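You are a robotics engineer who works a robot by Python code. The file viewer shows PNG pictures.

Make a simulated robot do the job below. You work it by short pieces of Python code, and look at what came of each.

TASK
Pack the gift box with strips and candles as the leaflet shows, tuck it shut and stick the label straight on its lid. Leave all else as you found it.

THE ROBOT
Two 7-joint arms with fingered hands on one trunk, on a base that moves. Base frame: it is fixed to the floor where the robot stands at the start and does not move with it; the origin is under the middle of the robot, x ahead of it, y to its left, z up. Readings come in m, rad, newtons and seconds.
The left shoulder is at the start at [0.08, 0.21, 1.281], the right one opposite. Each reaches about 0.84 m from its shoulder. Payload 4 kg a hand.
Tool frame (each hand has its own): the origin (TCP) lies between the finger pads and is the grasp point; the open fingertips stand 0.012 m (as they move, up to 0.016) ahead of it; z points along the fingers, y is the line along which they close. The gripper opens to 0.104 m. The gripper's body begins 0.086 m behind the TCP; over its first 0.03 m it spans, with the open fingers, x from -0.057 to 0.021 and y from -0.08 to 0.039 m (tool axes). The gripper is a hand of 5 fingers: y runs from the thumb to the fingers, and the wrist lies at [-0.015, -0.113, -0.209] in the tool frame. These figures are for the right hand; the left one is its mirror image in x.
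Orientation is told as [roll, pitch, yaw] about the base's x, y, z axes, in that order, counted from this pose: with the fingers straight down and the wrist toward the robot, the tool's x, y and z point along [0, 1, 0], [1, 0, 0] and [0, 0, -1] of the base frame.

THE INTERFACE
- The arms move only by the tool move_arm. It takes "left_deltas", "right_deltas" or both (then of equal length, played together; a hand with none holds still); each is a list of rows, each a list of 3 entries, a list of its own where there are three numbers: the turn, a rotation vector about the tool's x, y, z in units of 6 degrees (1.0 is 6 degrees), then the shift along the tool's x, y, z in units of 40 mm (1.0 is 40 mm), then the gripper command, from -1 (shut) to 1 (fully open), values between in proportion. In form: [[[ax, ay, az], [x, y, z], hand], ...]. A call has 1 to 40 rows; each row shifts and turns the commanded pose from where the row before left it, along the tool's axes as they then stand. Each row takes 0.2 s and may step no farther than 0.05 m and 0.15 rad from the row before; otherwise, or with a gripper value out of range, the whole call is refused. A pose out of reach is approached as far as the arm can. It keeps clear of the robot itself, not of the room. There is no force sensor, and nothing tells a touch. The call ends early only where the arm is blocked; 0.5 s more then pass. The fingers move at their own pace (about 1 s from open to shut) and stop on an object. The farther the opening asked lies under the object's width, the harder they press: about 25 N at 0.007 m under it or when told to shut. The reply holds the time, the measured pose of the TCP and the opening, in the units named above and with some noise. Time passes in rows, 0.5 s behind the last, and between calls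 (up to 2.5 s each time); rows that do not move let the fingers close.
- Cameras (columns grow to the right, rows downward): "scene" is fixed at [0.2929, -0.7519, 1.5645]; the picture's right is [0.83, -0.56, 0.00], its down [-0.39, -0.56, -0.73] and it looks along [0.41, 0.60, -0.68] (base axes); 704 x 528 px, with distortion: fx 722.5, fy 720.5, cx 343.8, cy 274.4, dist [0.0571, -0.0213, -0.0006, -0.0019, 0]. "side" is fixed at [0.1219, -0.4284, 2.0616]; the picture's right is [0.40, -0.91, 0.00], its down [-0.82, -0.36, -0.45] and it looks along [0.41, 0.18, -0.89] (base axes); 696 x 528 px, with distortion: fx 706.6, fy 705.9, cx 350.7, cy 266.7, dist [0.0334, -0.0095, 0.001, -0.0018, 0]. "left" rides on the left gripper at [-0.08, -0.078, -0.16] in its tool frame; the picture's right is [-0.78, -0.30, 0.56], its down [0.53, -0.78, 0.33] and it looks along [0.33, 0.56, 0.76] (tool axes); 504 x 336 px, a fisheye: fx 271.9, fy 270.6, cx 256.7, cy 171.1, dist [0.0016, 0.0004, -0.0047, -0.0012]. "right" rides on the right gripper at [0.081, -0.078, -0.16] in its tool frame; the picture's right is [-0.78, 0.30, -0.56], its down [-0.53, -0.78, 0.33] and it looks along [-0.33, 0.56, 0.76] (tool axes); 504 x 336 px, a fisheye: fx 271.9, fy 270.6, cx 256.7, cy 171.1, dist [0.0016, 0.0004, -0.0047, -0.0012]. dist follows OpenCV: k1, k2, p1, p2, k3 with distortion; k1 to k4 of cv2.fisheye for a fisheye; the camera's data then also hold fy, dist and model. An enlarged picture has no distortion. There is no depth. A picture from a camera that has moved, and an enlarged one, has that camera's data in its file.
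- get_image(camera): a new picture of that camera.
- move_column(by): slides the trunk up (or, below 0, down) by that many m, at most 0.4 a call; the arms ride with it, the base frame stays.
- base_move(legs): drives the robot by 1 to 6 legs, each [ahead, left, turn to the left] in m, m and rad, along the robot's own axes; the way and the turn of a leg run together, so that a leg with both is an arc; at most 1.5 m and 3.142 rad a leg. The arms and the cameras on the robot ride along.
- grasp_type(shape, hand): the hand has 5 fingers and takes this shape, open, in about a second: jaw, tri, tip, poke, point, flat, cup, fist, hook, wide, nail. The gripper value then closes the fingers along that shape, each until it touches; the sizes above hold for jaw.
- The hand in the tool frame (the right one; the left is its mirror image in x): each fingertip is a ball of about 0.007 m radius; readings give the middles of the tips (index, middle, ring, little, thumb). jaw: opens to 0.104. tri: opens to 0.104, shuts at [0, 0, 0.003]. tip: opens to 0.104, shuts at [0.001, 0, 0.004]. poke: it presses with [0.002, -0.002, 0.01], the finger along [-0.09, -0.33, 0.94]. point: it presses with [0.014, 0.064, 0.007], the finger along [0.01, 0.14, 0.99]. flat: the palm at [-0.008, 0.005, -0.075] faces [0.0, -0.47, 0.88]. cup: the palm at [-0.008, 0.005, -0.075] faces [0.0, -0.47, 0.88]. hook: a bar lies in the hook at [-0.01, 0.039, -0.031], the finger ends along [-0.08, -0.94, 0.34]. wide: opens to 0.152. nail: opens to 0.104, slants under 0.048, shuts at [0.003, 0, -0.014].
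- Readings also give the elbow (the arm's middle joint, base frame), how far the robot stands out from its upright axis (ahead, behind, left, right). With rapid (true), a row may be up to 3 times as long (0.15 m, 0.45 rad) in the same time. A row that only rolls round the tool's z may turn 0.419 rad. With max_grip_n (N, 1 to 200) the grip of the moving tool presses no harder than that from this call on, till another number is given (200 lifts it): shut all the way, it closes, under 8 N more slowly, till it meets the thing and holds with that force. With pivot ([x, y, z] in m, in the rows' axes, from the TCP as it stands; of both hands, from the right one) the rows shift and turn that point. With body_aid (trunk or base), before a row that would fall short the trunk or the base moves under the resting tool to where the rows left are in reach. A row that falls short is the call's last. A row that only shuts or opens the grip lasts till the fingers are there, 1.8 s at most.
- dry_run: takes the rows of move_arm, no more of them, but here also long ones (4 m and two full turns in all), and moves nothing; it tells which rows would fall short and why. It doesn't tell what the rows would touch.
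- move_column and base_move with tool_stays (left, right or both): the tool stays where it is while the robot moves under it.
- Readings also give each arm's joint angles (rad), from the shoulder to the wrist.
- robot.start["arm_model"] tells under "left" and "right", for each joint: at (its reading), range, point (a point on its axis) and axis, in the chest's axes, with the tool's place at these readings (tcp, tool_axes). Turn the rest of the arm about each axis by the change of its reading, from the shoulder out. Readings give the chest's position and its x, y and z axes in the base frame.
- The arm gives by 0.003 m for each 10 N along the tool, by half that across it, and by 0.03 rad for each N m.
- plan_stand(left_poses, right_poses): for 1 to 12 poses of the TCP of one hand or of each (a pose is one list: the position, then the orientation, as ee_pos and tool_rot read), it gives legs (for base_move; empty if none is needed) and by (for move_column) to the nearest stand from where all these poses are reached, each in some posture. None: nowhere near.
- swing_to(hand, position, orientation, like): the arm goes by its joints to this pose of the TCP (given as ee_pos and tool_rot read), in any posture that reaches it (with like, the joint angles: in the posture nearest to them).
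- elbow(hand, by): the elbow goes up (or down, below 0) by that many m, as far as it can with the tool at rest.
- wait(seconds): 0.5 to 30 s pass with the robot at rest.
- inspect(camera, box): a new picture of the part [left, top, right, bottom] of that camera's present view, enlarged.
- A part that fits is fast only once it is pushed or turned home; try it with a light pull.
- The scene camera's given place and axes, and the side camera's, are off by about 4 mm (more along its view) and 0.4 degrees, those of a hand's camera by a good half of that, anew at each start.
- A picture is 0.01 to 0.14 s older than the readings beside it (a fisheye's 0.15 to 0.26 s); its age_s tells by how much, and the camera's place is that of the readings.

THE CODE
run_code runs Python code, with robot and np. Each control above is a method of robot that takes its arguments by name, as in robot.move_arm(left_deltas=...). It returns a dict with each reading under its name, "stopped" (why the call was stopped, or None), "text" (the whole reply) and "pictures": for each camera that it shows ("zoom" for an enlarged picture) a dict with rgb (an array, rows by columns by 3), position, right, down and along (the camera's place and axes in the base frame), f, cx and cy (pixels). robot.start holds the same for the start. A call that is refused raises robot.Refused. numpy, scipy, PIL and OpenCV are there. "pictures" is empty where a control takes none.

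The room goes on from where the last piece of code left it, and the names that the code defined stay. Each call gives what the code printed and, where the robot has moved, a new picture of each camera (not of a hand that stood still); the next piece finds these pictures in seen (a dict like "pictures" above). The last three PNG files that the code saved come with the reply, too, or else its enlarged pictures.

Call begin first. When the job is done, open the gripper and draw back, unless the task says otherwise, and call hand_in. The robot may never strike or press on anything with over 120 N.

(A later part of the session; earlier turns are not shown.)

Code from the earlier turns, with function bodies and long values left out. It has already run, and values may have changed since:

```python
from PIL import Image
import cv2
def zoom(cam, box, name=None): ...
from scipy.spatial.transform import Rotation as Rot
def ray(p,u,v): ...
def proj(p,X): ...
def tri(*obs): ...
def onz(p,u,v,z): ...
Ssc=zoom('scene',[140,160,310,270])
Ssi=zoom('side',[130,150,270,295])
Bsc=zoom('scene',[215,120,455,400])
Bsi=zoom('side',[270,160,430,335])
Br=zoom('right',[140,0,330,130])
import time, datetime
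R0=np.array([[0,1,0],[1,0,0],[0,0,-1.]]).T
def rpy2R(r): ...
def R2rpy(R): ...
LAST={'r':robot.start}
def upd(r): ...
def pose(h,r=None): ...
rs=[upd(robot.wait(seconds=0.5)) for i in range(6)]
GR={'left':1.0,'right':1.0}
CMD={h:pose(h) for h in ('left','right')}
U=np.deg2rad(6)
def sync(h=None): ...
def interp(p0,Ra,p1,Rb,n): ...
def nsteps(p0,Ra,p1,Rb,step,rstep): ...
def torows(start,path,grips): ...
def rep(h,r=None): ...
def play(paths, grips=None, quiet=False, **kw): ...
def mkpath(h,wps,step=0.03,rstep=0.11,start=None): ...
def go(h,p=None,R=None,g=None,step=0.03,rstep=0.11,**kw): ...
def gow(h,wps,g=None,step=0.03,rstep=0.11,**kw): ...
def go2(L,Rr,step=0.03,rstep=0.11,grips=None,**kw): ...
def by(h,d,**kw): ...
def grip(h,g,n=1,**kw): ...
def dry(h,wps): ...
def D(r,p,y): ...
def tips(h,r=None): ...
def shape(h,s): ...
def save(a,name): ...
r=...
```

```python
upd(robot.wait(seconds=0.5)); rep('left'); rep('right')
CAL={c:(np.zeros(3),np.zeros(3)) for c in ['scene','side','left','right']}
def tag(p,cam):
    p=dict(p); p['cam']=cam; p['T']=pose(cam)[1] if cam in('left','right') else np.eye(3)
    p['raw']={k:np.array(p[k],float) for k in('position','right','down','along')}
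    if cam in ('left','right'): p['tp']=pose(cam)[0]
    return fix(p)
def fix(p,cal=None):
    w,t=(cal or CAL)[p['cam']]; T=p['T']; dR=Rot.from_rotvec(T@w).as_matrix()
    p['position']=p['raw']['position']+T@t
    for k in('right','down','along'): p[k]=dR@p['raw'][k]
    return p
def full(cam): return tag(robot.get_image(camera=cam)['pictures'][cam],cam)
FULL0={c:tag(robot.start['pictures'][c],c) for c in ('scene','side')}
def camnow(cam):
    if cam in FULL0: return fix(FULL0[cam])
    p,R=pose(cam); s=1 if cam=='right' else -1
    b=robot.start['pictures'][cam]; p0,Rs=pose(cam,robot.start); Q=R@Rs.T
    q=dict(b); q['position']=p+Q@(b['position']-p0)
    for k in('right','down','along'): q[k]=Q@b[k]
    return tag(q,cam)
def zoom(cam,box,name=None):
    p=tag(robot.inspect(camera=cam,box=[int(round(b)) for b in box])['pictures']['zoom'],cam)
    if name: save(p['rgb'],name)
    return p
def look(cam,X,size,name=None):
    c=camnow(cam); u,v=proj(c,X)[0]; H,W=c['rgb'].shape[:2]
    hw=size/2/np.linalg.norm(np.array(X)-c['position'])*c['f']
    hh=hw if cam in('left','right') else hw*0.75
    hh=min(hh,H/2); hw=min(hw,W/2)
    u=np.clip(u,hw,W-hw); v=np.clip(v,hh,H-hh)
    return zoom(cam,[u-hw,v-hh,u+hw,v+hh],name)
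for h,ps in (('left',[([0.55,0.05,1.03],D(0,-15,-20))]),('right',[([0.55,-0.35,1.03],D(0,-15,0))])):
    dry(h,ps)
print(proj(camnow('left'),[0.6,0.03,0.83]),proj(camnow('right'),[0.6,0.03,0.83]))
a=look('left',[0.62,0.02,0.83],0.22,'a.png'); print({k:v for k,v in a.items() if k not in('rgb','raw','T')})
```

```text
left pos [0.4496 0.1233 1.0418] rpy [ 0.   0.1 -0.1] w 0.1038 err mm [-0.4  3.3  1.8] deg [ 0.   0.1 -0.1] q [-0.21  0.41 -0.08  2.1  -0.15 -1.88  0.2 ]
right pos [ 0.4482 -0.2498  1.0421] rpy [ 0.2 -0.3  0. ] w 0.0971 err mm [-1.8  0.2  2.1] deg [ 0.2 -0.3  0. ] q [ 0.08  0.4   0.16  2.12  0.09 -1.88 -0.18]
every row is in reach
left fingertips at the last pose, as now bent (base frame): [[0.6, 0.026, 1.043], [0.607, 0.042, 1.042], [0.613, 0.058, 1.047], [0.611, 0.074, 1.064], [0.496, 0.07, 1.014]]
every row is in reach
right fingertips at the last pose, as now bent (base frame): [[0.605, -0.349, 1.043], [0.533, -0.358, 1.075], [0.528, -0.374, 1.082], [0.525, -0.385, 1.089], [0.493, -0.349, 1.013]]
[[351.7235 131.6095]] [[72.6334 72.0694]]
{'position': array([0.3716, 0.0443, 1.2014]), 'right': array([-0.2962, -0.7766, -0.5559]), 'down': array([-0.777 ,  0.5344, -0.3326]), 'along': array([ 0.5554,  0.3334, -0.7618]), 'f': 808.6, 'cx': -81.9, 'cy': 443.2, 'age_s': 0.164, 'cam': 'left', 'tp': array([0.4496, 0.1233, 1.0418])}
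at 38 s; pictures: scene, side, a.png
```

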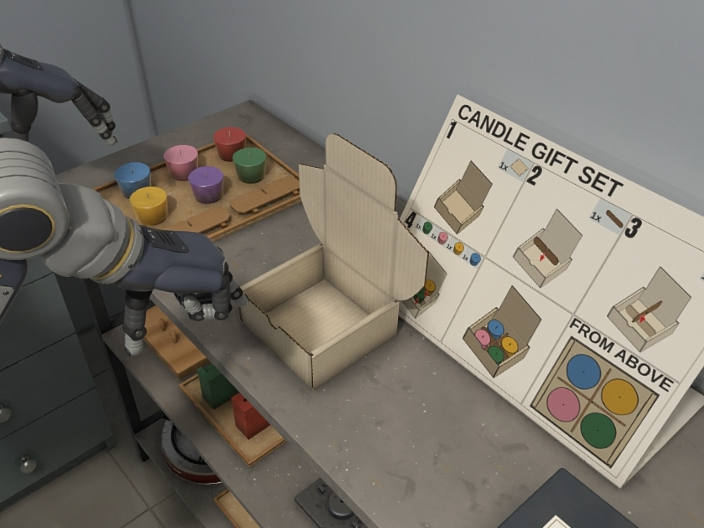

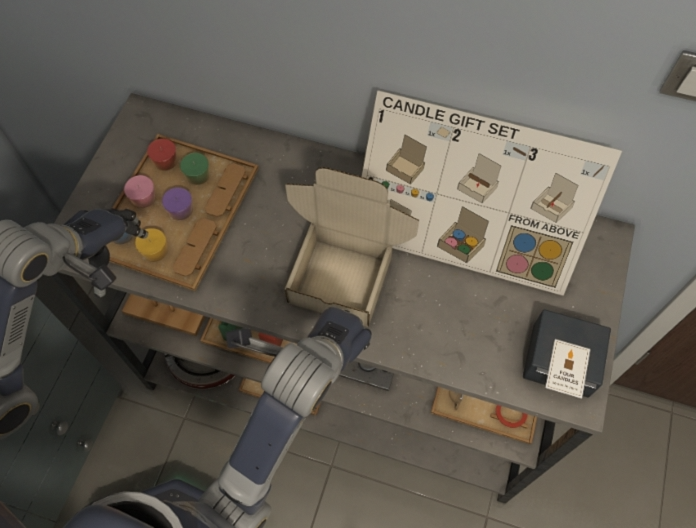

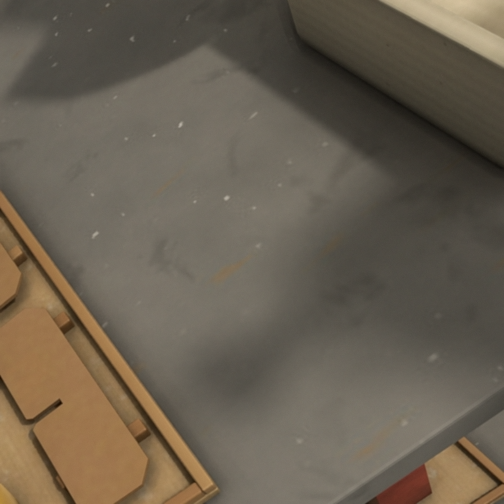

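```python
def trim(hs,n=2,tol=0.0007,rtol=0.004,quiet=False):
    hs=[hs] if isinstance(hs,str) else hs
    for i in range(n):
        upd(robot.wait(seconds=0.5))
        tg={h:CMD[h] for h in hs}
        if all(np.linalg.norm(pose(h)[0]-tg[h][0])<tol and Rot.from_matrix(pose(h)[1].T@tg[h][1]).magnitude()<rtol for h in hs): break
        for h in hs: sync(h)
        play({h:[tg[h],tg[h]] for h in hs},quiet=True)
    else: upd(robot.wait(seconds=0.5))
    if not quiet:
        for h in hs: rep(h)
trim(['left','right'])
shape('right','jaw')
TZ=0.832
PA=[0.63,0.0,TZ]; PB=[0.66,-0.36,TZ]; PC=[0.62,-0.50,TZ]
CALP=[]
def snap(h):
    c=camnow(h)
    for X in (PA,PB,PC):
        u,v=proj(c,X)[0]
        ang=np.rad2deg(np.arccos((np.array(X)-c['position'])@c['along']/np.linalg.norm(np.array(X)-c['position'])))
        if 20<u<484 and 20<v<316 and ang<48 and np.linalg.norm(np.array(X)-c['position'])<0.65:
            try: CALP.append(look(h,X,0.2))
            except Exception as e: print(e)
for L,Rr in [(([0.45,0.12,1.04],D(0,0,0)),([0.45,-0.25,1.04],D(0,0,0))),
             (([0.52,0.10,1.00],D(0,-15,0)),([0.52,-0.42,1.00],D(0,-15,0))),
             (([0.52,0.12,1.02],D(-25,-10,-10)),([0.52,-0.42,1.02],D(-20,-10,-25))),
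             (([0.55,0.14,1.02],D(0,-10,-40)),([0.55,-0.46,1.02],D(15,-10,30))),
             (([0.55,0.16,1.02],D(15,-25,15)),([0.55,-0.50,1.03],D(0,-25,-30))),
             (([0.58,0.12,0.98],D(-10,0,-15)),([0.58,-0.46,0.98],D(10,0,10))),
             ]:
    go2(L,Rr,quiet=True); trim(['left','right'],n=1)
    snap('left'); snap('right')
print(len(CALP))
```

```text
left pos [0.4505 0.1198 1.0394] rpy [-0.3 -0.2  0.1] w 0.1038 err mm [ 0.5 -0.2 -0.6] deg [-0.3 -0.2  0.1] q [-0.21  0.4  -0.08  2.09 -0.15 -1.86  0.21]
right pos [ 0.4502 -0.2497  1.0395] rpy [-0.2  0.1  0. ] w 0.0971 err mm [ 0.2  0.3 -0.5] deg [-0.2  0.1  0. ] q [ 0.07  0.4   0.15  2.11  0.08 -1.87 -0.18]
right jaw [[0.0059, 0.0586, 0.0022], [-0.0111, 0.052, 0.0042], [-0.0271, 0.0517, 0.001], [-0.0425, 0.048, -0.0147], [-0.0002, -0.0584, 0.0027]] 0.0922
left pos [0.4497 0.1185 1.0378] rpy [ 0.4 -0.2  0. ] w 0.1038 err mm [-0.3 -1.5 -2.2] deg [ 0.4 -0.2  0. ] q [-0.22  0.41 -0.09  2.09 -0.16 -1.87  0.21]
right pos [ 0.45   -0.2496  1.0387] rpy [ 0.2 -0.2 -0.1] w 0.0943 err mm [ 0.   0.4 -1.3] deg [ 0.2 -0.2 -0.1] q [ 0.08  0.4   0.16  2.11  0.09 -1.87 -0.19]
left pos [0.5197 0.0998 1.0005] rpy [  0.3 -15.    0.1] w 0.1038 err mm [-0.3 -0.2  0.5] deg [ 0.3 -0.   0.1] q [-0.23  0.25 -0.12  1.93 -0.26 -1.32  0.31]
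right pos [ 0.52   -0.4179  1.0017] rpy [ -0.3 -15.   -0.3] w 0.0943 err mm [0.  2.1 1.7] deg [-0.3  0.  -0.4] q [ 0.39  0.45  0.36  1.69  0.44 -1.42 -0.69]
left pos [0.5206 0.1174 1.0194] rpy [-25.3  -9.8  -9.9] w 0.1038 err mm [ 0.6 -2.6 -0.6] deg [-0.2  0.2  0.1] q [ 0.03  0.35  0.1   1.84  0.54 -1.45 -0.04]
right pos [ 0.519  -0.4189  1.0197] rpy [-20.1  -9.8 -25.2] w 0.0943 err mm [-1.   1.1 -0.3] deg [-0.   0.2 -0.2] q [ 0.14  0.46  0.18  1.76 -0.44 -1.39 -0.1 ]
left pos [0.5521 0.14   1.0199] rpy [ -0.1 -10.2 -40.2] w 0.1038 err mm [ 2.1  0.  -0.1] deg [-0.2 -0.1 -0.2] q [ 0.12  0.54 -0.01  1.66  0.56 -1.56 -0.62]
right pos [ 0.5484 -0.46    1.02  ] rpy [ 15.1 -10.2  30.3] w 0.0943 err mm [-1.6  0.   0. ] deg [ 0.2 -0.1  0.3] q [ 0.66  1.05  0.37  0.77  0.56 -1.82 -1.17]
left pos [0.5484 0.159  1.0218] rpy [ 14.8 -24.8  14.8] w 0.1038 err mm [-1.6 -1.   1.8] deg [-0.2  0.1 -0.3] q [-0.28  0.33 -0.19  1.79 -0.79 -1.37  0.56]
right pos [ 0.5511 -0.5001  1.0304] rpy [  0.1 -25.  -30.4] w 0.0943 err mm [ 1.1 -0.1  0.4] deg [ 0.1 -0.  -0.3] q [ 0.22  0.5   0.52  1.65  0.03 -1.03 -0.3 ]
left pos [0.58   0.1221 0.9791] rpy [ -9.8   0.2 -14.8] w 0.1038 err mm [ 0.   2.1 -0.9] deg [0.2 0.1 0.2] q [-0.04  0.58  0.02  1.5   0.27 -1.48 -0.13]
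right pos [ 0.5807 -0.46    0.9793] rpy [10.  -0.1 10. ] w 0.0943 err mm [ 0.7  0.  -0.7] deg [-0.  -0.1  0. ] q [ 0.51  0.94  0.39  0.94  0.3  -1.57 -0.86]
19
at 72 s; pictures: scene, right, left, side, 103_zoom.png, 104_zoom.png, 105_zoom.png
```

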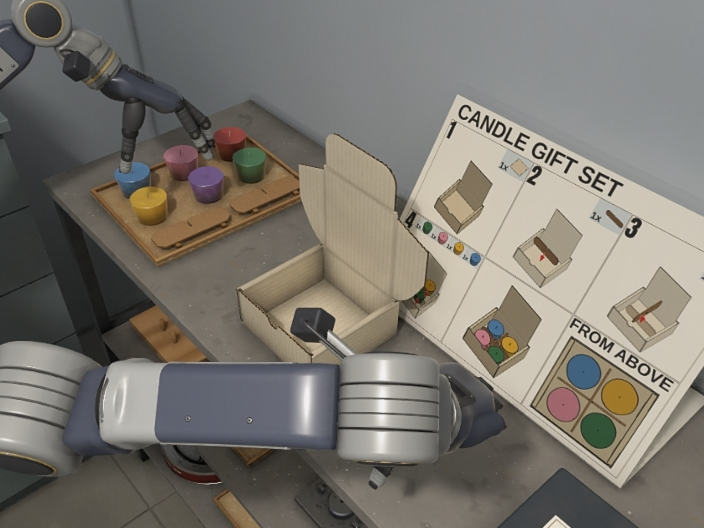

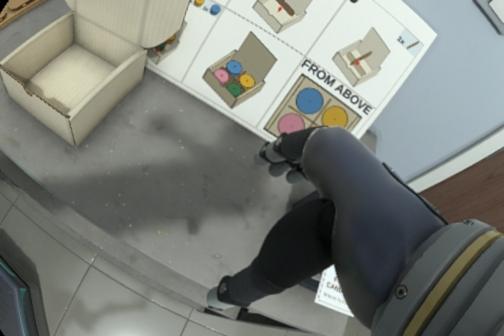

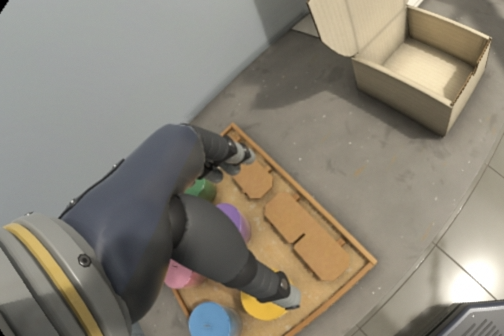

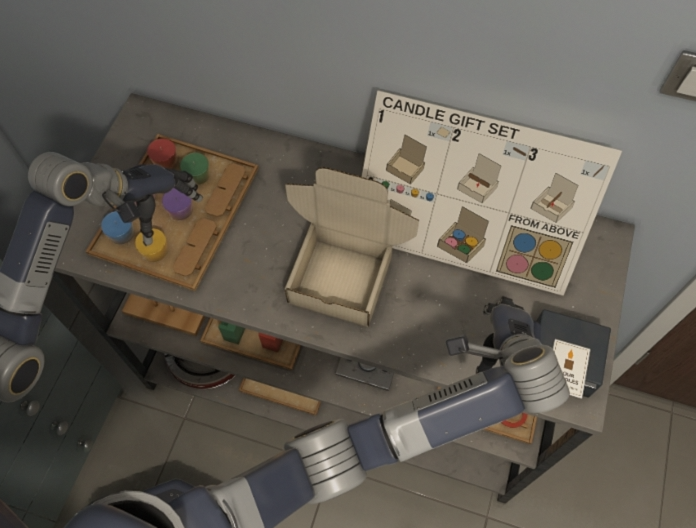

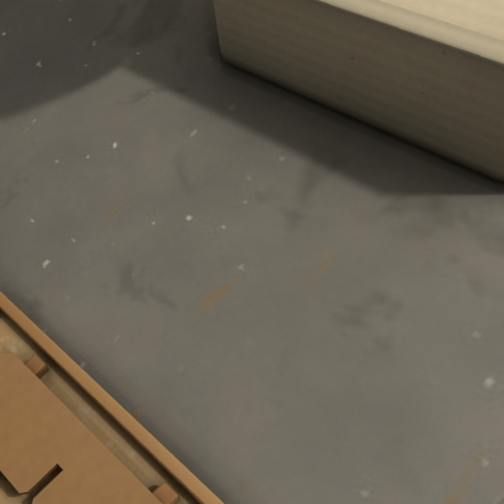

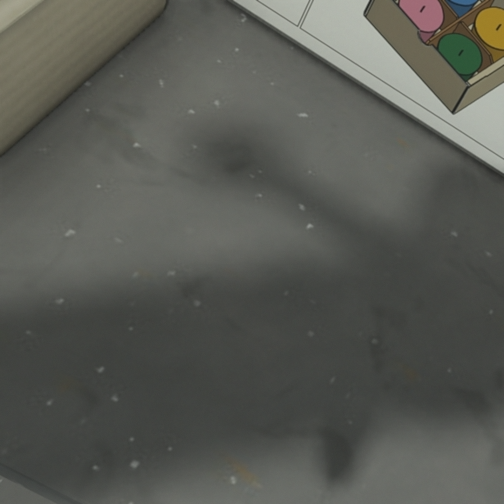

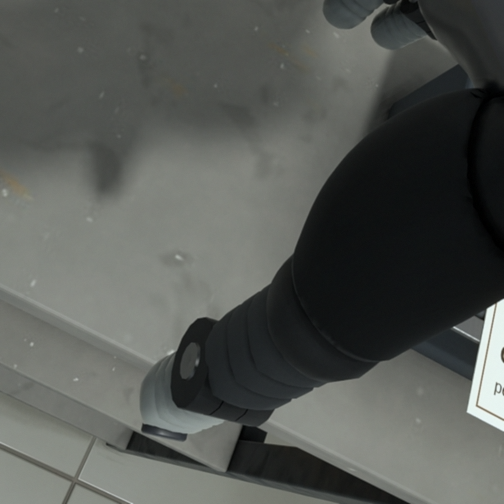

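```python
go2(([0.42,0.20,1.03],D(0,-10,0)),([0.40,-0.25,1.03],D(0,-10,0)))
upd(robot.wait(seconds=1)); rep('left'); rep('right')
snap('left'); snap('right')
FIXP=[]
for c in ('side','scene'):
    for X in (PA,PB,PC,[0.76,0.02,TZ],[0.7,-0.62,TZ]):
        FIXP.append(look(c,X,0.22))
from scipy import ndimage as ndi
def flecks(p,z=TZ):
    g=cv2.cvtColor(p['rgb'],cv2.COLOR_RGB2GRAY).astype(np.float32)
    d=cv2.GaussianBlur(g,(0,0),1.5)-cv2.GaussianBlur(g,(0,0),5)
    bg=cv2.medianBlur(p['rgb'],21).astype(float)
    sat=bg.max(2)-bg.min(2)
    m=cv2.medianBlur(g.astype(np.uint8),11).astype(np.float32)
    flat=ndi.maximum_filter(m,21)-ndi.minimum_filter(m,21)
    pk=(d==ndi.maximum_filter(d,9))&(d>3.5)&(sat<22)&(flat<16)&(m>45)&(m<150)
    out=[]
    for v,u in zip(*np.nonzero(pk)):
        if min(u,v)<8 or u>g.shape[1]-9 or v>g.shape[0]-9: continue
        w=np.clip(d[v-4:v+5,u-4:u+5]-0.4*d[v,u],0,None); yy,xx=np.mgrid[-4:5,-4:5]
        uu,vv=u+(w*xx).sum()/w.sum(),v+(w*yy).sum()/w.sum()
        X=onz(p,uu,vv,z); out.append([uu,vv,X[0],X[1],d[v,u]])
    return np.array(out).reshape(-1,5)
ALL=FIXP+CALP
FL=[flecks(p) for p in ALL]
ref=np.vstack([f for f,p in zip(FL,ALL) if p['cam']=='side'])
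keep=[]
for q in ref[np.argsort(-ref[:,4])]:
    if all(np.hypot(*(q[2:4]-k[2:4]))>0.003 for k in keep): keep.append(q)
ref=np.array(keep); print(len(ref))
from scipy.spatial import cKDTree
kd=cKDTree(ref[:,2:4]); OBS=[]
for i,(p,f) in enumerate(zip(ALL,FL)):
    if len(f)<4: print(i,p['cam'],'few'); continue
    dd=(ref[None,:,2:4]-f[:,None,2:4]).reshape(-1,2); dd=dd[np.linalg.norm(dd,axis=1)<0.025]
    if len(dd)==0: continue
    cnt=[(np.linalg.norm(dd-d,axis=1)<0.0016).sum() for d in dd]; s=dd[np.argmax(cnt)]
    dist,j=kd.query(f[:,2:4]+s); ok=dist<0.0022
    if ok.sum()>=5:
        for it in range(2):
            A=np.c_[f[:,2:4]-f[ok,2:4].mean(0),np.ones(len(f))]
            M=np.linalg.lstsq(np.vstack([A[ok],0.02*np.eye(3)[:2]]),np.vstack([ref[j[ok],2:4]-f[ok,2:4],np.zeros((2,2))]),rcond=None)[0]
            dist,j=kd.query(f[:,2:4]+A@M); ok=dist<0.0012
    print(i,p['cam'],len(f),ok.sum(),np.round(s*1000,1))
    if ok.sum()>=6:
        OBS+=[(i,jj,q[0],q[1]) for jj,q in zip(j[ok],f[ok])]
```

```text
left pos [0.4233 0.2027 1.0321] rpy [-0.2 -9.7  0.3] w 0.1038 err mm [3.3 2.7 2.1] deg [-0.2  0.3  0.3] q [ 0.01  0.1   0.03  2.32  0.02 -1.61 -0.02]
right pos [ 0.4006 -0.2498  1.0314] rpy [ 0.2 -9.9  0. ] w 0.0943 err mm [0.6 0.2 1.4] deg [0.2 0.1 0. ] q [ 0.01  0.05  0.31  2.37  0.22 -1.62 -0.22]
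left pos [0.4213 0.2024 1.0327] rpy [-0.2 -9.7  0.3] w 0.1038 err mm [1.3 2.4 2.7] deg [-0.2  0.3  0.3] q [ 0.    0.1   0.03  2.32  0.02 -1.61 -0.02]
right pos [ 0.4002 -0.2492  1.032 ] rpy [  0.1 -10.   -0.1] w 0.0943 err mm [0.2 0.8 2. ] deg [ 0.1 -0.  -0.1] q [ 0.01  0.04  0.31  2.37  0.22 -1.62 -0.22]
85
0 side 16 16 [-0.2 -0.1]
1 side 40 40 [0. 0.]
2 side 20 20 [0. 0.]
3 side 19 19 [0. 0.]
4 side 4 4 [0. 0.]
5 scene 19 11 [9.4 8.3]
6 scene 49 37 [5.9 1.7]
7 scene 41 31 [5.1 1.2]
8 scene 11 9 [9.4 8.4]
9 scene 8 2 [5.  0.1]
10 left 30 19 [ 1.2 -1.2]
11 right 23 15 [ 3.5 -3.6]
12 right 36 25 [ 3.1 -4.3]
13 right 5 1 [14.1  1.9]
14 left 28 19 [-3.6  0.9]
15 right 48 33 [ 0.3 -3.1]
16 right 26 18 [-0.2 -2.9]
17 left 23 15 [-0.5  3. ]
18 right 54 34 [ 1.4 -0.2]
19 right 46 21 [ 0.4 -0.2]
20 left 21 15 [-0.2  1.8]
21 right 16 4 [ 4.2 -8.6]
22 right 48 33 [ 1.7 -6.6]
23 right 15 11 [ 0.4 -6.1]
24 right 50 29 [-0.  -3.2]
25 right 65 15 [-1.2 -3.3]
26 left 24 15 [2.2 2.5]
27 right 39 25 [ 0.8 -5.3]
28 right 29 17 [ 0.3 -5. ]
29 left 33 17 [-2.2  1.3]
30 right 28 16 [ 1.1 -4.8]
31 right 45 29 [ 0.4 -4.2]
32 right 16 13 [-0.  -4.2]
at 79 s; pictures: scene, right, left, side, 120_zoom.png, 121_zoom.png, 122_zoom.png
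```

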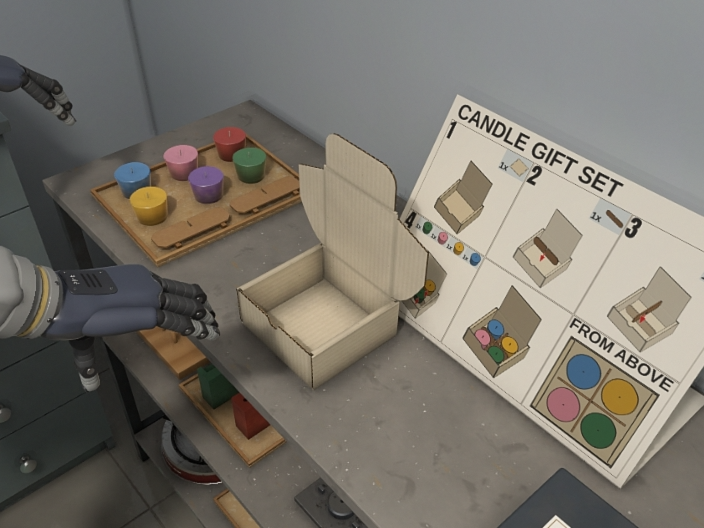

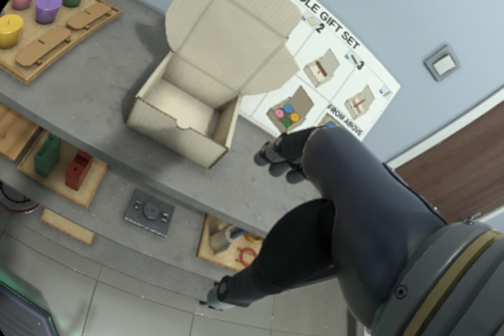

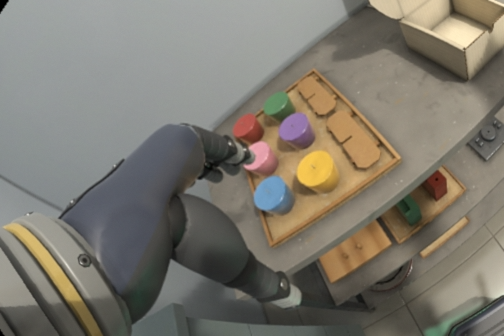

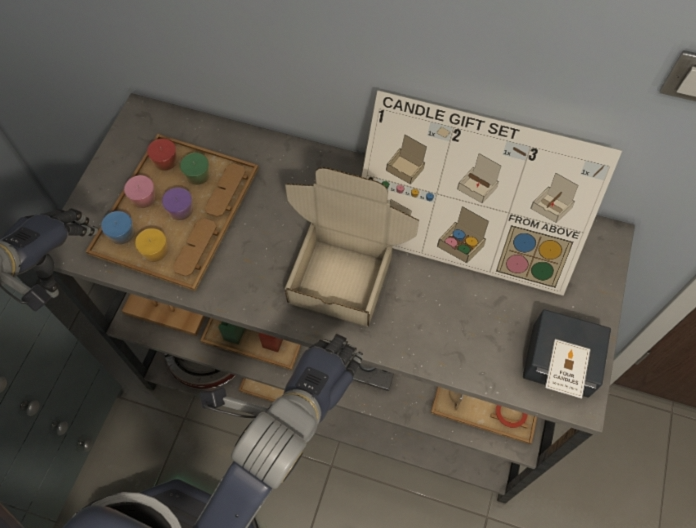

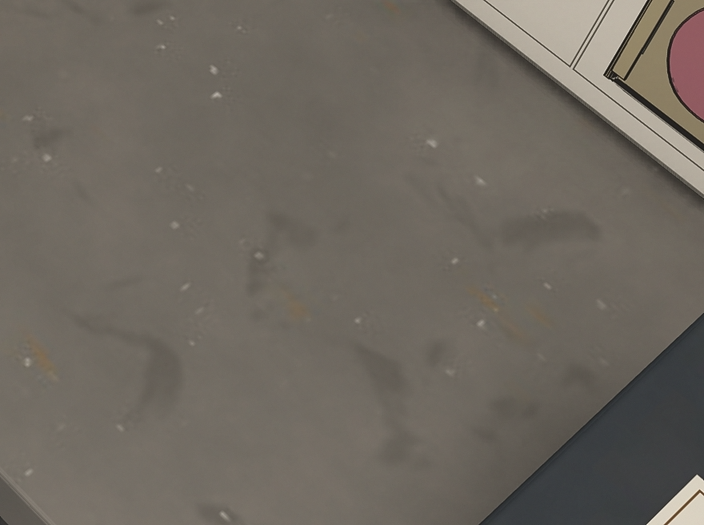

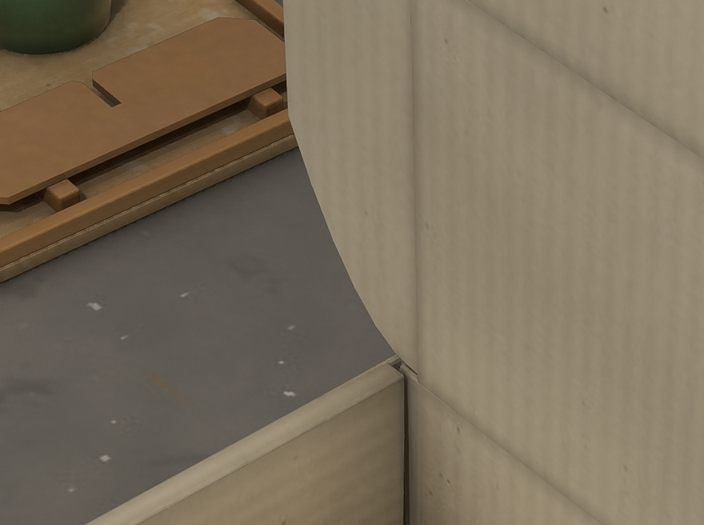

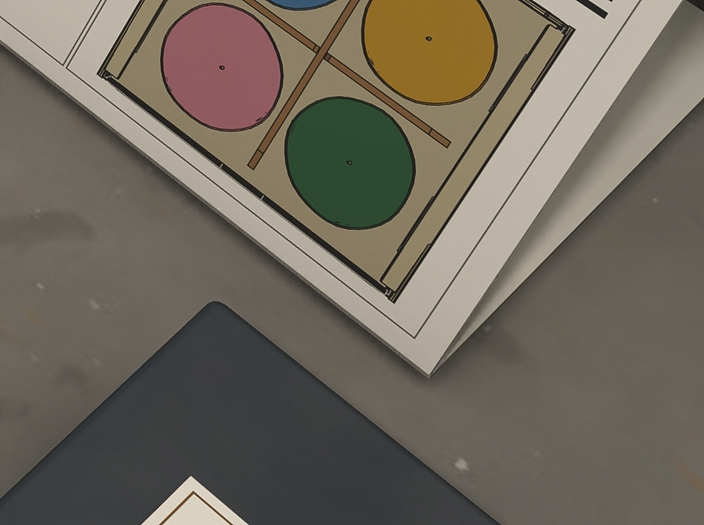

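```python
from scipy.optimize import least_squares
cams=['scene','side','left','right']
O=np.array(OBS); used=sorted(set(O[:,1].astype(int))); idx={j:k for k,j in enumerate(used)}
poses=[]; pid={}
for i,p in enumerate(ALL):
    if 'tp' in p:
        key=(p['cam'],tuple(np.round(p['tp'],4)))
        if key not in poses: poses.append(key)
        pid[i]=poses.index(key)
def unpack(x):
    cal={c:(x[6*k:6*k+3],x[6*k+3:6*k+6]) for k,c in enumerate(cams)}
    return cal,x[24],x[25:25+6*len(poses)].reshape(-1,6),x[25+6*len(poses):].reshape(-1,2)
def res(x):
    cal,z,dp,P=unpack(x); out=[]
    for i,p in enumerate(ALL):
        o=O[O[:,0]==i]
        if not len(o): continue
        q=fix(dict(p),cal)
        if i in pid:
            d=dp[pid[i]]; dR=Rot.from_rotvec(d[:3]).as_matrix()
            q['position']=p['tp']+dR@(q['position']-p['tp'])+d[3:]
            for k in('right','down','along'): q[k]=dR@q[k]
        X=np.c_[P[[idx[int(j)] for j in o[:,1]]],np.full(len(o),z)]
        out.append(((proj(q,X)-o[:,2:4])/0.5).ravel())
    for c in cams:
        s=1 if c in('scene','side') else 0.6
        out+= [cal[c][0]/(0.006*s),cal[c][1]/(0.005*s)]
    out+=[(dp[:,:3]/0.002).ravel(),(dp[:,3:]/0.0006).ravel()]
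    return np.concatenate(out)
x0=np.r_[np.zeros(24),TZ,np.zeros(6*len(poses)),ref[used,2:4].ravel()]
sol=least_squares(res,x0,loss='soft_l1',f_scale=2,x_scale=0.001)
cal,z,dp,P=unpack(sol.x)
print('z',z,'rms',np.sqrt(np.mean(res(sol.x)[:2*len(O)]**2))*0.5, np.median(abs(res(sol.x)[:2*len(O)]))*0.5)
C=np.linalg.inv(sol.jac.T@sol.jac); sd=np.sqrt(np.diag(C))
for k,c in enumerate(cams): print(c,np.rad2deg(cal[c][0]),cal[c][1]*1000,'sd',np.rad2deg(sd[6*k:6*k+3]),sd[6*k+3:6*k+6]*1000)
print('sd z',sd[24], 'pts',sd[-4:])
for k,d in zip(poses,dp): print(k[0],np.round(np.rad2deg(d[:3]),2),np.round(d[3:]*1000,1))
```

```text
z 0.8397332900168888 rms 0.13029577070779289 0.06391243543840375
scene [ 0.2984 -0.4097 -0.0523] [-3.6523 -1.4386  6.6444] sd [0.0446 0.053  0.0752] [1.1628 1.0015 1.589 ]
side [-0.0438 -0.0352  0.2716] [0.7676 0.9074 0.1971] sd [0.0765 0.0822 0.0753] [1.9211 1.8641 1.959 ]
left [-0.2048  0.0547  0.0178] [-0.4203 -1.4638 -2.3622] sd [0.0815 0.0988 0.0864] [0.9285 0.9376 1.0958]
right [-0.0286 -0.2334  0.1655] [ 0.379   0.6698 -5.6959] sd [0.0593 0.0576 0.082 ] [0.6305 0.7617 0.9858]
sd z 0.0010668949111805376 pts [0.0007 0.0007 0.001  0.0009]
left [-0.03 -0.06 -0.01] [ 0.6 -0.3  0.1]
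right [-0.09 -0.07  0.07] [-0.  -0.3  0.8]
left [0.06 0.06 0.03] [-0.8  0.5 -0.5]
right [-0.02  0.04  0.04] [0.1 0.6 0.6]
left [-0.01 -0.   -0.01] [-0.4  0.1  0.2]
right [ 0.06 -0.03  0.01] [-0.3  1.   0.2]
left [-0.04 -0.01 -0.01] [-0.  -0.2  0.2]
right [0.04 0.02 0.  ] [-0.5 -0.2 -0.3]
right [ 0.01 -0.05 -0.06] [ 0.4 -0.4  0.5]
left [ 0.02 -0.05  0.02] [ 0.9  0.2 -0.1]
right [-0.01  0.09 -0.08] [-0.2 -0.2 -1.4]
left [-0.02  0.02  0.01] [-0.2 -0.3 -0.2]
right [-0.09 -0.01 -0.01] [ 0.7 -0.3 -0.5]
at 79 s; pictures: none, as the robot has not moved
```

```python
CAL.update(cal); TZ=z
FLECK=np.c_[P,np.full(len(P),z)]
def draw(p,pts=(),lines=(),circ=(),col=(255,0,0),img=None):
    im=(p['rgb'] if img is None else img).copy(); S=16
    I=lambda a:(int(round(a[0]*S)),int(round(a[1]*S)))
    for X in pts: cv2.circle(im,I(proj(p,X)[0]),2*S,col,-1,cv2.LINE_AA,4)
    for L in lines:
        q=proj(p,L)
        for a,b in zip(q[:-1],q[1:]): cv2.line(im,I(a),I(b),col,1,cv2.LINE_AA,4)
    for X,r in circ:
        d=(np.array(X)-p['position'])@p['along']; cv2.circle(im,I(proj(p,X)[0]),int(r/d*p['f']*S),col,1,cv2.LINE_AA,4)
    return im
shape('left','tri'); grip('left',-0.3,quiet=True)
go('left',[0.60,0.0,1.0],D(0,-10,0),quiet=True)
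go('left',[0.60,0.0,0.875],D(0,-10,0),quiet=True); trim('left')
T=tips('left')
for c in ('scene','side','left'):
    p=look(c,pose('left')[0],0.12)
    save(draw(p,circ=[(t,0.007) for t in T[[0,1,4]]]),c+'.png')
```

```text
left tri [[-0.0091, 0.0576, 0.0033], [0.0091, 0.0595, 0.0044], [0.0247, -0.0074, -0.0514], [0.0362, -0.0104, -0.0568], [0.0002, -0.0599, 0.002]] 0.1023
left pos [ 0.6012 -0.0001  0.8731] rpy [ -0.2 -10.    0.3] w 0.0354 err mm [ 1.2 -0.1 -1.9] deg [-0.2  0.   0.3] q [-0.36  0.49 -0.2   1.2  -0.38 -0.99  0.66]
at 92 s; pictures: scene, left, side, scene.png, side.png, left.png
```

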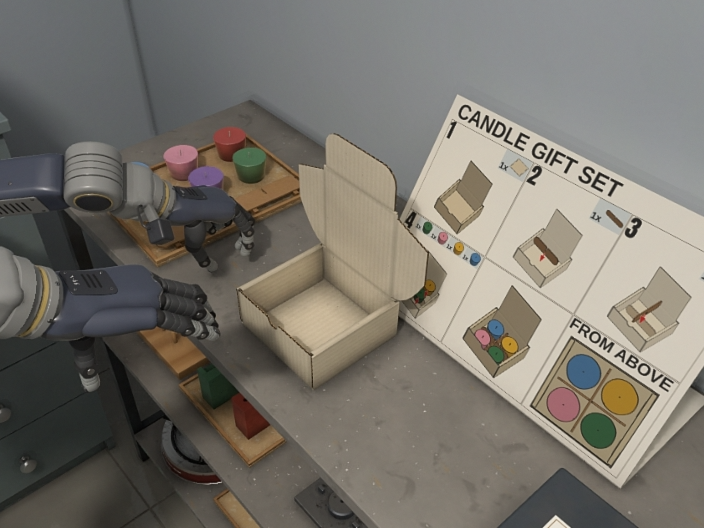

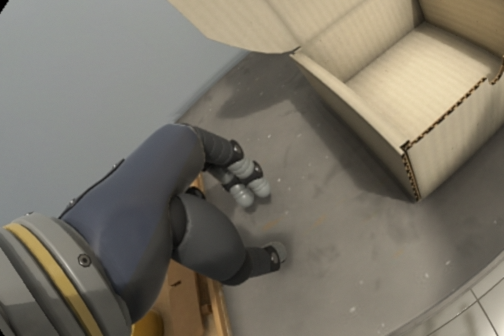

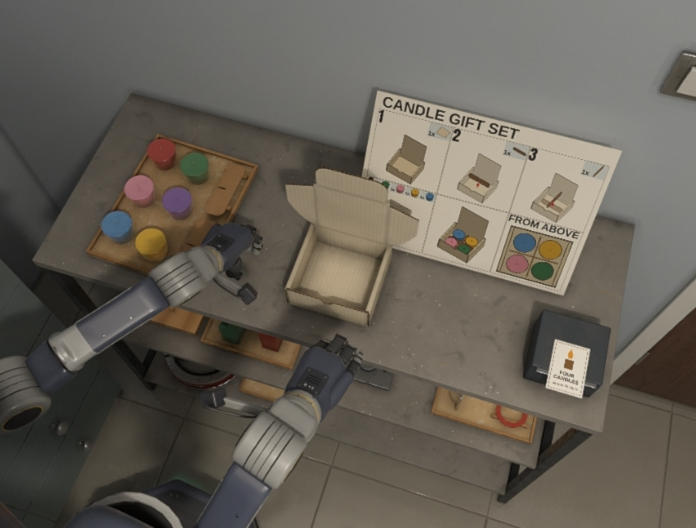

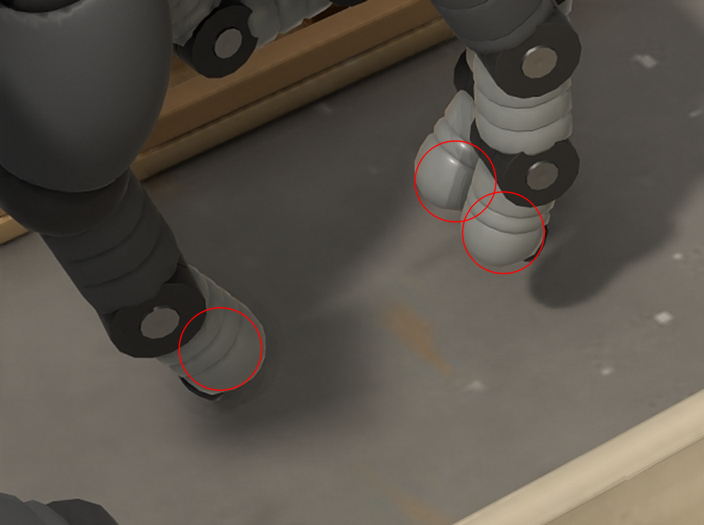

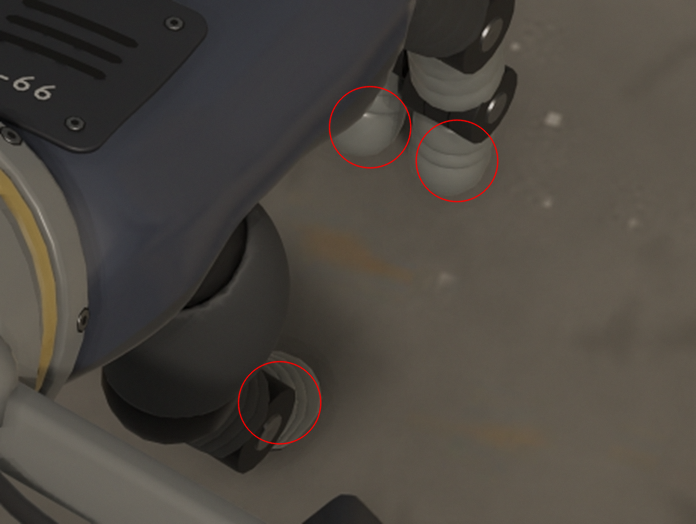

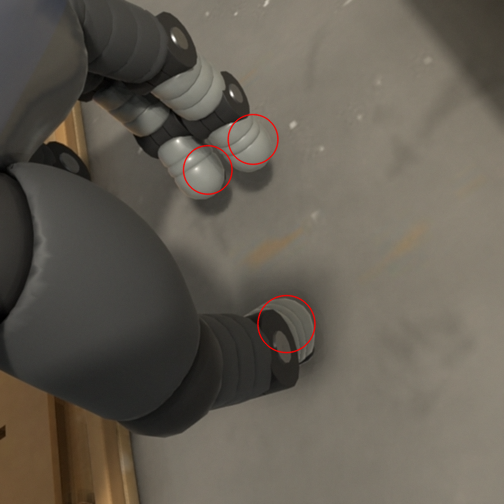

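```python
by('left',[0,0,0.02],quiet=True); upd(robot.wait(seconds=1)); rep('left')
def st(h,d):
    by(h,d,quiet=True); p1=pose(h)[0]; upd(robot.wait(seconds=0.7)); p,R=pose(h)
    print(np.array(d)*1000,'cmd',CMD[h][0]*1000,'got',p*1000,'err',np.round((p-CMD[h][0])*1000,1),'early',np.round((p1-CMD[h][0])*1000,1),np.round(np.rad2deg(Rot.from_matrix(R@CMD[h][1].T).as_rotvec()),2))
for d in [[0,0,0]]*2+[[0.001,0,0]]*4+[[-0.001,0,0]]*4+[[0,0.001,0]]*4+[[0,-0.001,0]]*4+[[0,0,-0.002]]*4: st('left',d)
```

```text
left pos [ 0.6018 -0.0002  0.8942] rpy [ -0.2 -10.    0.3] w 0.0354 err mm [ 1.8 -0.2 -0.8] deg [-0.2  0.   0.3] q [-0.36  0.51 -0.19  1.24 -0.36 -1.04  0.63]
[0 0 0] cmd [600.   0. 895.] got [601.8  -0.2 894.3] err [ 1.8 -0.2 -0.7] early [ 1.8 -0.2 -0.8] [-0.17  0.03  0.26]
[0 0 0] cmd [600.   0. 895.] got [601.8  -0.2 894.3] err [ 1.8 -0.2 -0.7] early [ 1.8 -0.2 -0.7] [-0.17  0.03  0.26]
[1. 0. 0.] cmd [601.   0. 895.] got [601.6   1.2 892.2] err [ 0.6  1.2 -2.8] early [ 0.3  0.8 -1.8] [-0.17  0.03  0.26]
[1. 0. 0.] cmd [602.   0. 895.] got [604.    1.5 894.1] err [ 2.   1.5 -0.9] early [ 1.9  1.4 -1.3] [-0.17 -0.08  0.26]
[1. 0. 0.] cmd [603.   0. 895.] got [604.2   1.3 894. ] err [ 1.2  1.3 -1. ] early [ 1.4  1.  -1. ] [-0.17  0.03  0.26]
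[1. 0. 0.] cmd [604.   0. 895.] got [605.1   1.5 894.3] err [ 1.1  1.5 -0.7] early [ 1.   1.5 -0.8] [-0.17  0.03  0.26]
[-1.  0.  0.] cmd [603.   0. 895.] got [603.8   1.1 892.8] err [ 0.8  1.1 -2.2] early [ 0.8  1.1 -2.1] [-0.17  0.03  0.26]
[-1.  0.  0.] cmd [602.   0. 895.] got [602.3   0.5 894.1] err [ 0.3  0.5 -0.9] early [ 0.   0.4 -1. ] [-0.17  0.03  0.26]
[-1.  0.  0.] cmd [601.   0. 895.] got [600.9   0.9 894.9] err [-0.1  0.9 -0.1] early [0.  0.9 0.2] [-0.17  0.03  0.26]
[-1.  0.  0.] cmd [600.   0. 895.] got [601.4   2.5 895.7] err [1.4 2.5 0.7] early [1.3 2.3 0.6] [-0.17  0.03  0.26]
[0. 1. 0.] cmd [600.   1. 895.] got [601.8   1.9 895.3] err [1.8 0.9 0.3] early [1.8 0.9 0.2] [-0.17 -0.08  0.26]
[0. 1. 0.] cmd [600.   2. 895.] got [600.8   2.7 894. ] err [ 0.8  0.7 -1. ] early [ 0.6  0.7 -1.1] [-0.17  0.03  0.26]
[0. 1. 0.] cmd [600.   3. 895.] got [601.5   5.  894.9] err [ 1.5  2.  -0.1] early [1.5 2.  0. ] [-0.17 -0.08  0.26]
[0. 1. 0.] cmd [600.   4. 895.] got [600.5   5.5 896.2] err [0.5 1.5 1.2] early [0.5 1.4 1.1] [-0.17  0.03  0.26]
[ 0. -1.  0.] cmd [600.   3. 895.] got [600.6   5.5 896.2] err [0.6 2.5 1.2] early [0.6 2.5 1.2] [-0.17  0.03  0.26]
[ 0. -1.  0.] cmd [600.   2. 895.] got [599.8   3.  894.3] err [-0.2  1.  -0.7] early [-0.1  1.  -0.6] [-0.17  0.03  0.26]
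[ 0. -1.  0.] cmd [600.   1. 895.] got [600.3   1.8 894.2] err [ 0.3  0.8 -0.8] early [ 0.3  1.  -1.2] [-0.17  0.03  0.26]
[ 0. -1.  0.] cmd [600.   0. 895.] got [599.4   2.2 896.3] err [-0.6  2.2  1.3] early [-0.7  2.3  1.1] [-0.17 -0.08  0.26]
[ 0.  0. -2.] cmd [600.   0. 893.] got [600.1   0.3 892.7] err [ 0.1  0.3 -0.3] early [ 0.1  0.3 -0.1] [-0.17  0.03  0.26]
[ 0.  0. -2.] cmd [600.   0. 891.] got [600.2   2.7 890.5] err [ 0.2  2.7 -0.5] early [0.  0.8 0.5] [-0.17  0.03  0.26]
[ 0.  0. -2.] cmd [600.   0. 889.] got [601.    1.7 888.6] err [ 1.   1.7 -0.4] early [ 1.   1.7 -0.3] [-0.17  0.03  0.26]
[ 0.  0. -2.] cmd [600.   0. 887.] got [601.2   1.9 886.1] err [ 1.2  1.9 -0.9] early [ 1.3  1.8 -0.8] [-0.17  0.03  0.26]
at 125 s; pictures: scene, left, side
```

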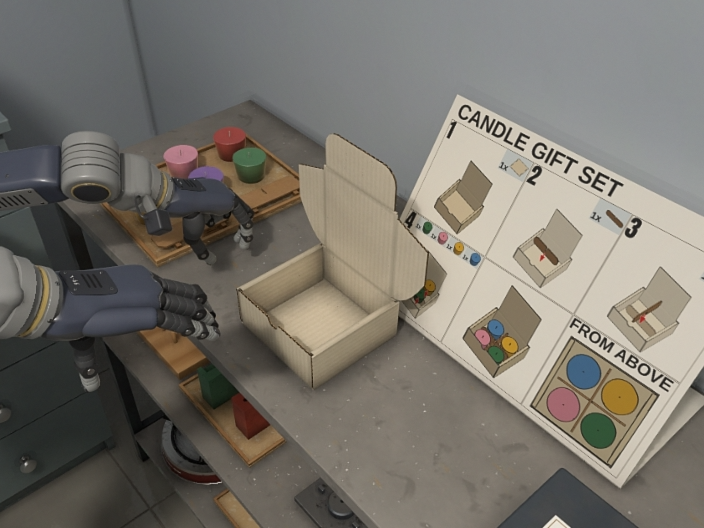

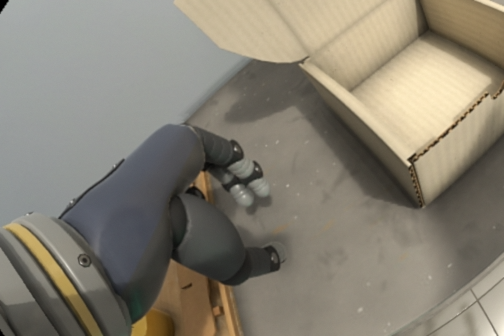

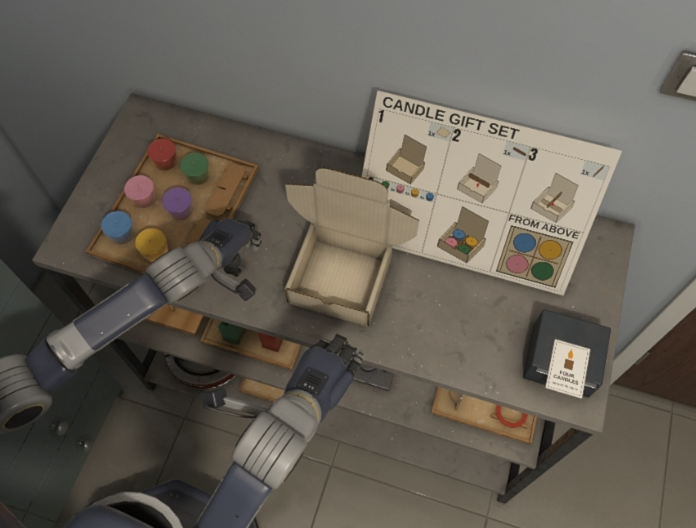

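```python
X0=tips('left')[0]+[0,0,0.008]
def zb(cam,X,size):
    c=camnow(cam); u,v=proj(c,X)[0]; hw=size/2/np.linalg.norm(np.array(X)-c['position'])*c['f']
    return [u-hw,v-hw*.75,u+hw,v+hw*.75]
bx={c:zb(c,X0,0.16) for c in('scene','side')}
def gray(p): return cv2.cvtColor(p['rgb'],cv2.COLOR_RGB2GRAY).astype(np.float32)
def track(p0,p1,uv,r=30,s=60):
    u,v=int(uv[0]),int(uv[1]); a=gray(p0)[v-r:v+r+1,u-r:u+r+1]; b=gray(p1)[v-r-s:v+r+s+1,u-r-s:u+r+s+1]
    m=cv2.matchTemplate(b,a,cv2.TM_CCOEFF_NORMED); j,i=np.unravel_index(m.argmax(),m.shape)
    f=lambda l,c,r:(l-r)/(2*(l-2*c+r))
    return np.array(uv)+[i-s+f(m[j,i-1],m[j,i],m[j,i+1]),j-s+f(m[j-1,i],m[j,i],m[j+1,i])]
P0={c:zoom(c,bx[c]) for c in bx}; c0=CMD['left'][0].copy(); m0=pose('left')[0]
for d in [[0.001,0,0]]*3+[[-0.001,0,0]]*3+[[0,0.001,0]]*3+[[0,-0.001,0]]*3+[[0,0,0.001]]*3+[[0,0,-0.001]]*3:
    by('left',d,quiet=True); upd(robot.wait(seconds=0.7))
    ob=[]
    for c in bx:
        p=zoom(c,bx[c]); ob.append((p,*track(P0[c],p,proj(P0[c],X0)[0])))
    X,e=tri(*ob)
    print('cmd',np.round((CMD['left'][0]-c0)*1000,1),'seen',np.round((X-X0)*1000,2),'read',np.round((pose('left')[0]-m0)*1000,1),e)
```

```text
cmd [1. 0. 0.] seen [-0.05 -0.06  0.06] read [0.  0.  0.1] [0.0, 0.0]
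cmd [2. 0. 0.] seen [ 1.21 -0.6  -0.11] read [0.7 0.3 0.6] [0.0001, 0.0001]
cmd [3. 0. 0.] seen [ 3.33 -0.32 -0.8 ] read [ 3.5 -0.2  1. ] [0.0, 0.0]
cmd [2. 0. 0.] seen [ 2.36 -2.03 -0.55] read [ 2.1 -1.8  1.2] [0.0, 0.0]
cmd [1. 0. 0.] seen [ 1.65 -1.51 -1.12] read [-0.6 -1.7 -1.2] [0.0, 0.0]
cmd [0. 0. 0.] seen [ 0.48 -0.81 -0.72] read [-0.4 -1.3 -1.3] [0.0, 0.0]
cmd [0. 1. 0.] seen [ 0.48 -0.77 -0.77] read [-0.4 -1.3 -1.3] [0.0, 0.0]
cmd [0. 2. 0.] seen [ 0.2   0.47 -0.22] read [-1.8  1.2  1.3] [0.0, 0.0]
cmd [0. 3. 0.] seen [ 0.25  2.06 -0.1 ] read [1.1 2.7 0.6] [0.0, 0.0]
cmd [0. 2. 0.] seen [-0.12  1.32  0.1 ] read [-0.3  1.4  1.8] [0.0, 0.0]
cmd [0. 1. 0.] seen [-0.37  0.5  -0.13] read [-1.2  1.   0.7] [0.0, 0.0]
cmd [0. 0. 0.] seen [ 0.54 -0.04  0.16] read [0.4 0.1 1.4] [0.0001, 0.0001]
cmd [0. 0. 1.] seen [ 0.39 -0.13  0.77] read [0.6 1.3 2.3] [0.0, 0.0]
cmd [0. 0. 2.] seen [-0.04 -1.01  2.24] read [-0.2  0.4  3.6] [0.0001, 0.0001]
cmd [0. 0. 3.] seen [ 0.15 -0.81  3.41] read [ 0.3 -0.4  4. ] [0.0001, 0.0001]
cmd [0. 0. 2.] seen [-0.16 -0.74  2.38] read [-0.8 -1.1  3.1] [0.0, 0.0]
cmd [0. 0. 1.] seen [-0.08 -0.7   1.6 ] read [-0.6 -0.4  2.7] [0.0, 0.0]
cmd [0. 0. 0.] seen [-0.44 -1.38 -0.2 ] read [-0.7 -3.   0.8] [0.0, 0.0]
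at 156 s; pictures: scene, side, 253_zoom.png, 256_zoom.png, 257_zoom.png
```

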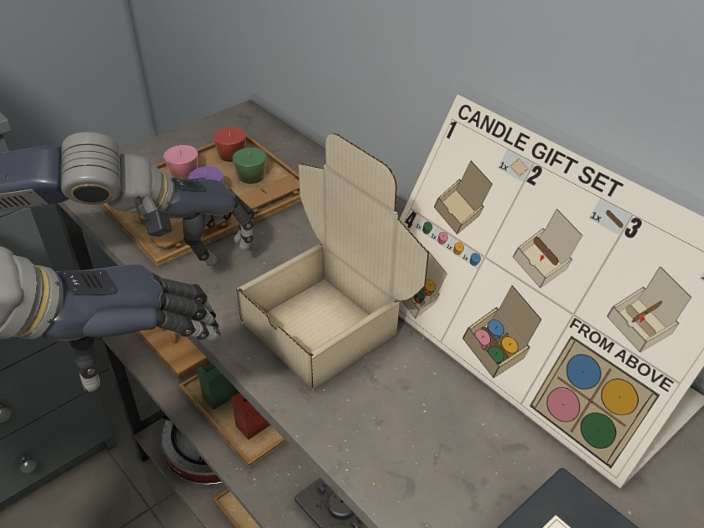

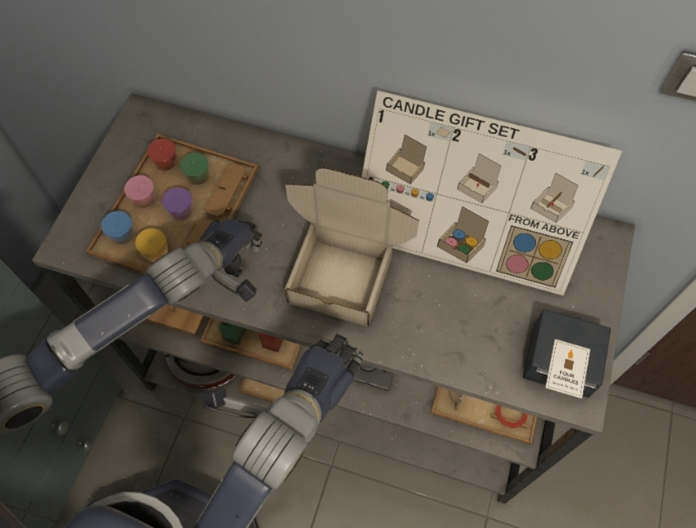

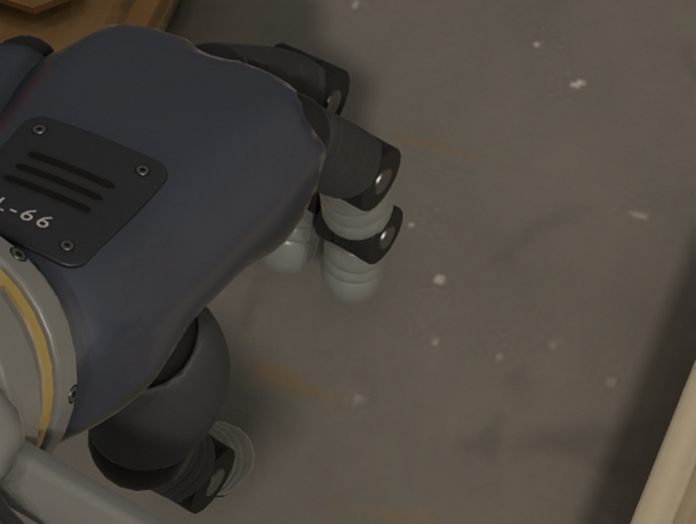

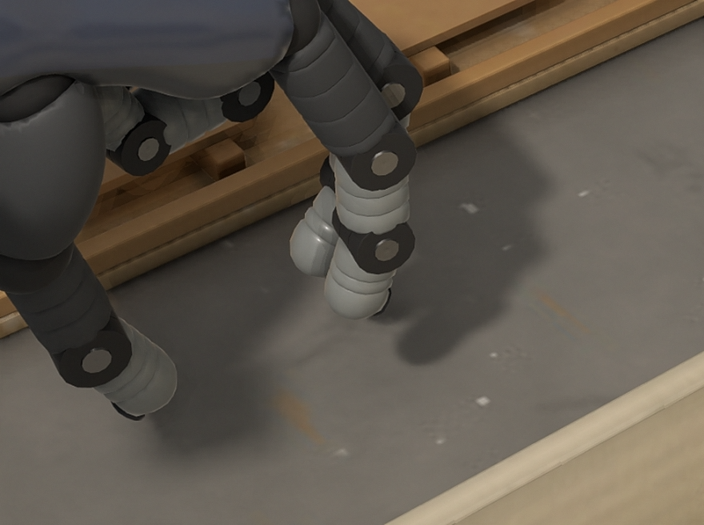

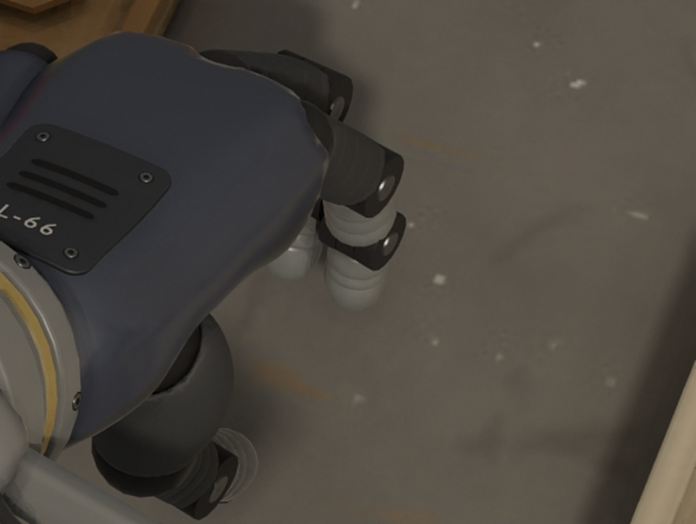

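```python
gow('left',[([0.58,0.02,0.98],None),([0.50,0.22,1.02],D(0,-10,0))])
upd(robot.wait(seconds=1))
S1a=look('scene',[0.60,0.122,0.85],0.17,'a.png'); S1b=look('side',[0.60,0.122,0.85],0.2,'b.png'); S1c=look('left',[0.60,0.122,0.85],0.16,'c.png')
```

```text
left pos [0.5003 0.2197 1.0188] rpy [ -0.2 -10.1   0.3] w 0.0354 err mm [ 0.3 -0.3 -1.2] deg [-0.2 -0.1  0.3] q [ 0.06  0.28  0.04  2.03  0.06 -1.49 -0.08]
at 163 s; pictures: scene, left, side, a.png, b.png, c.png
```

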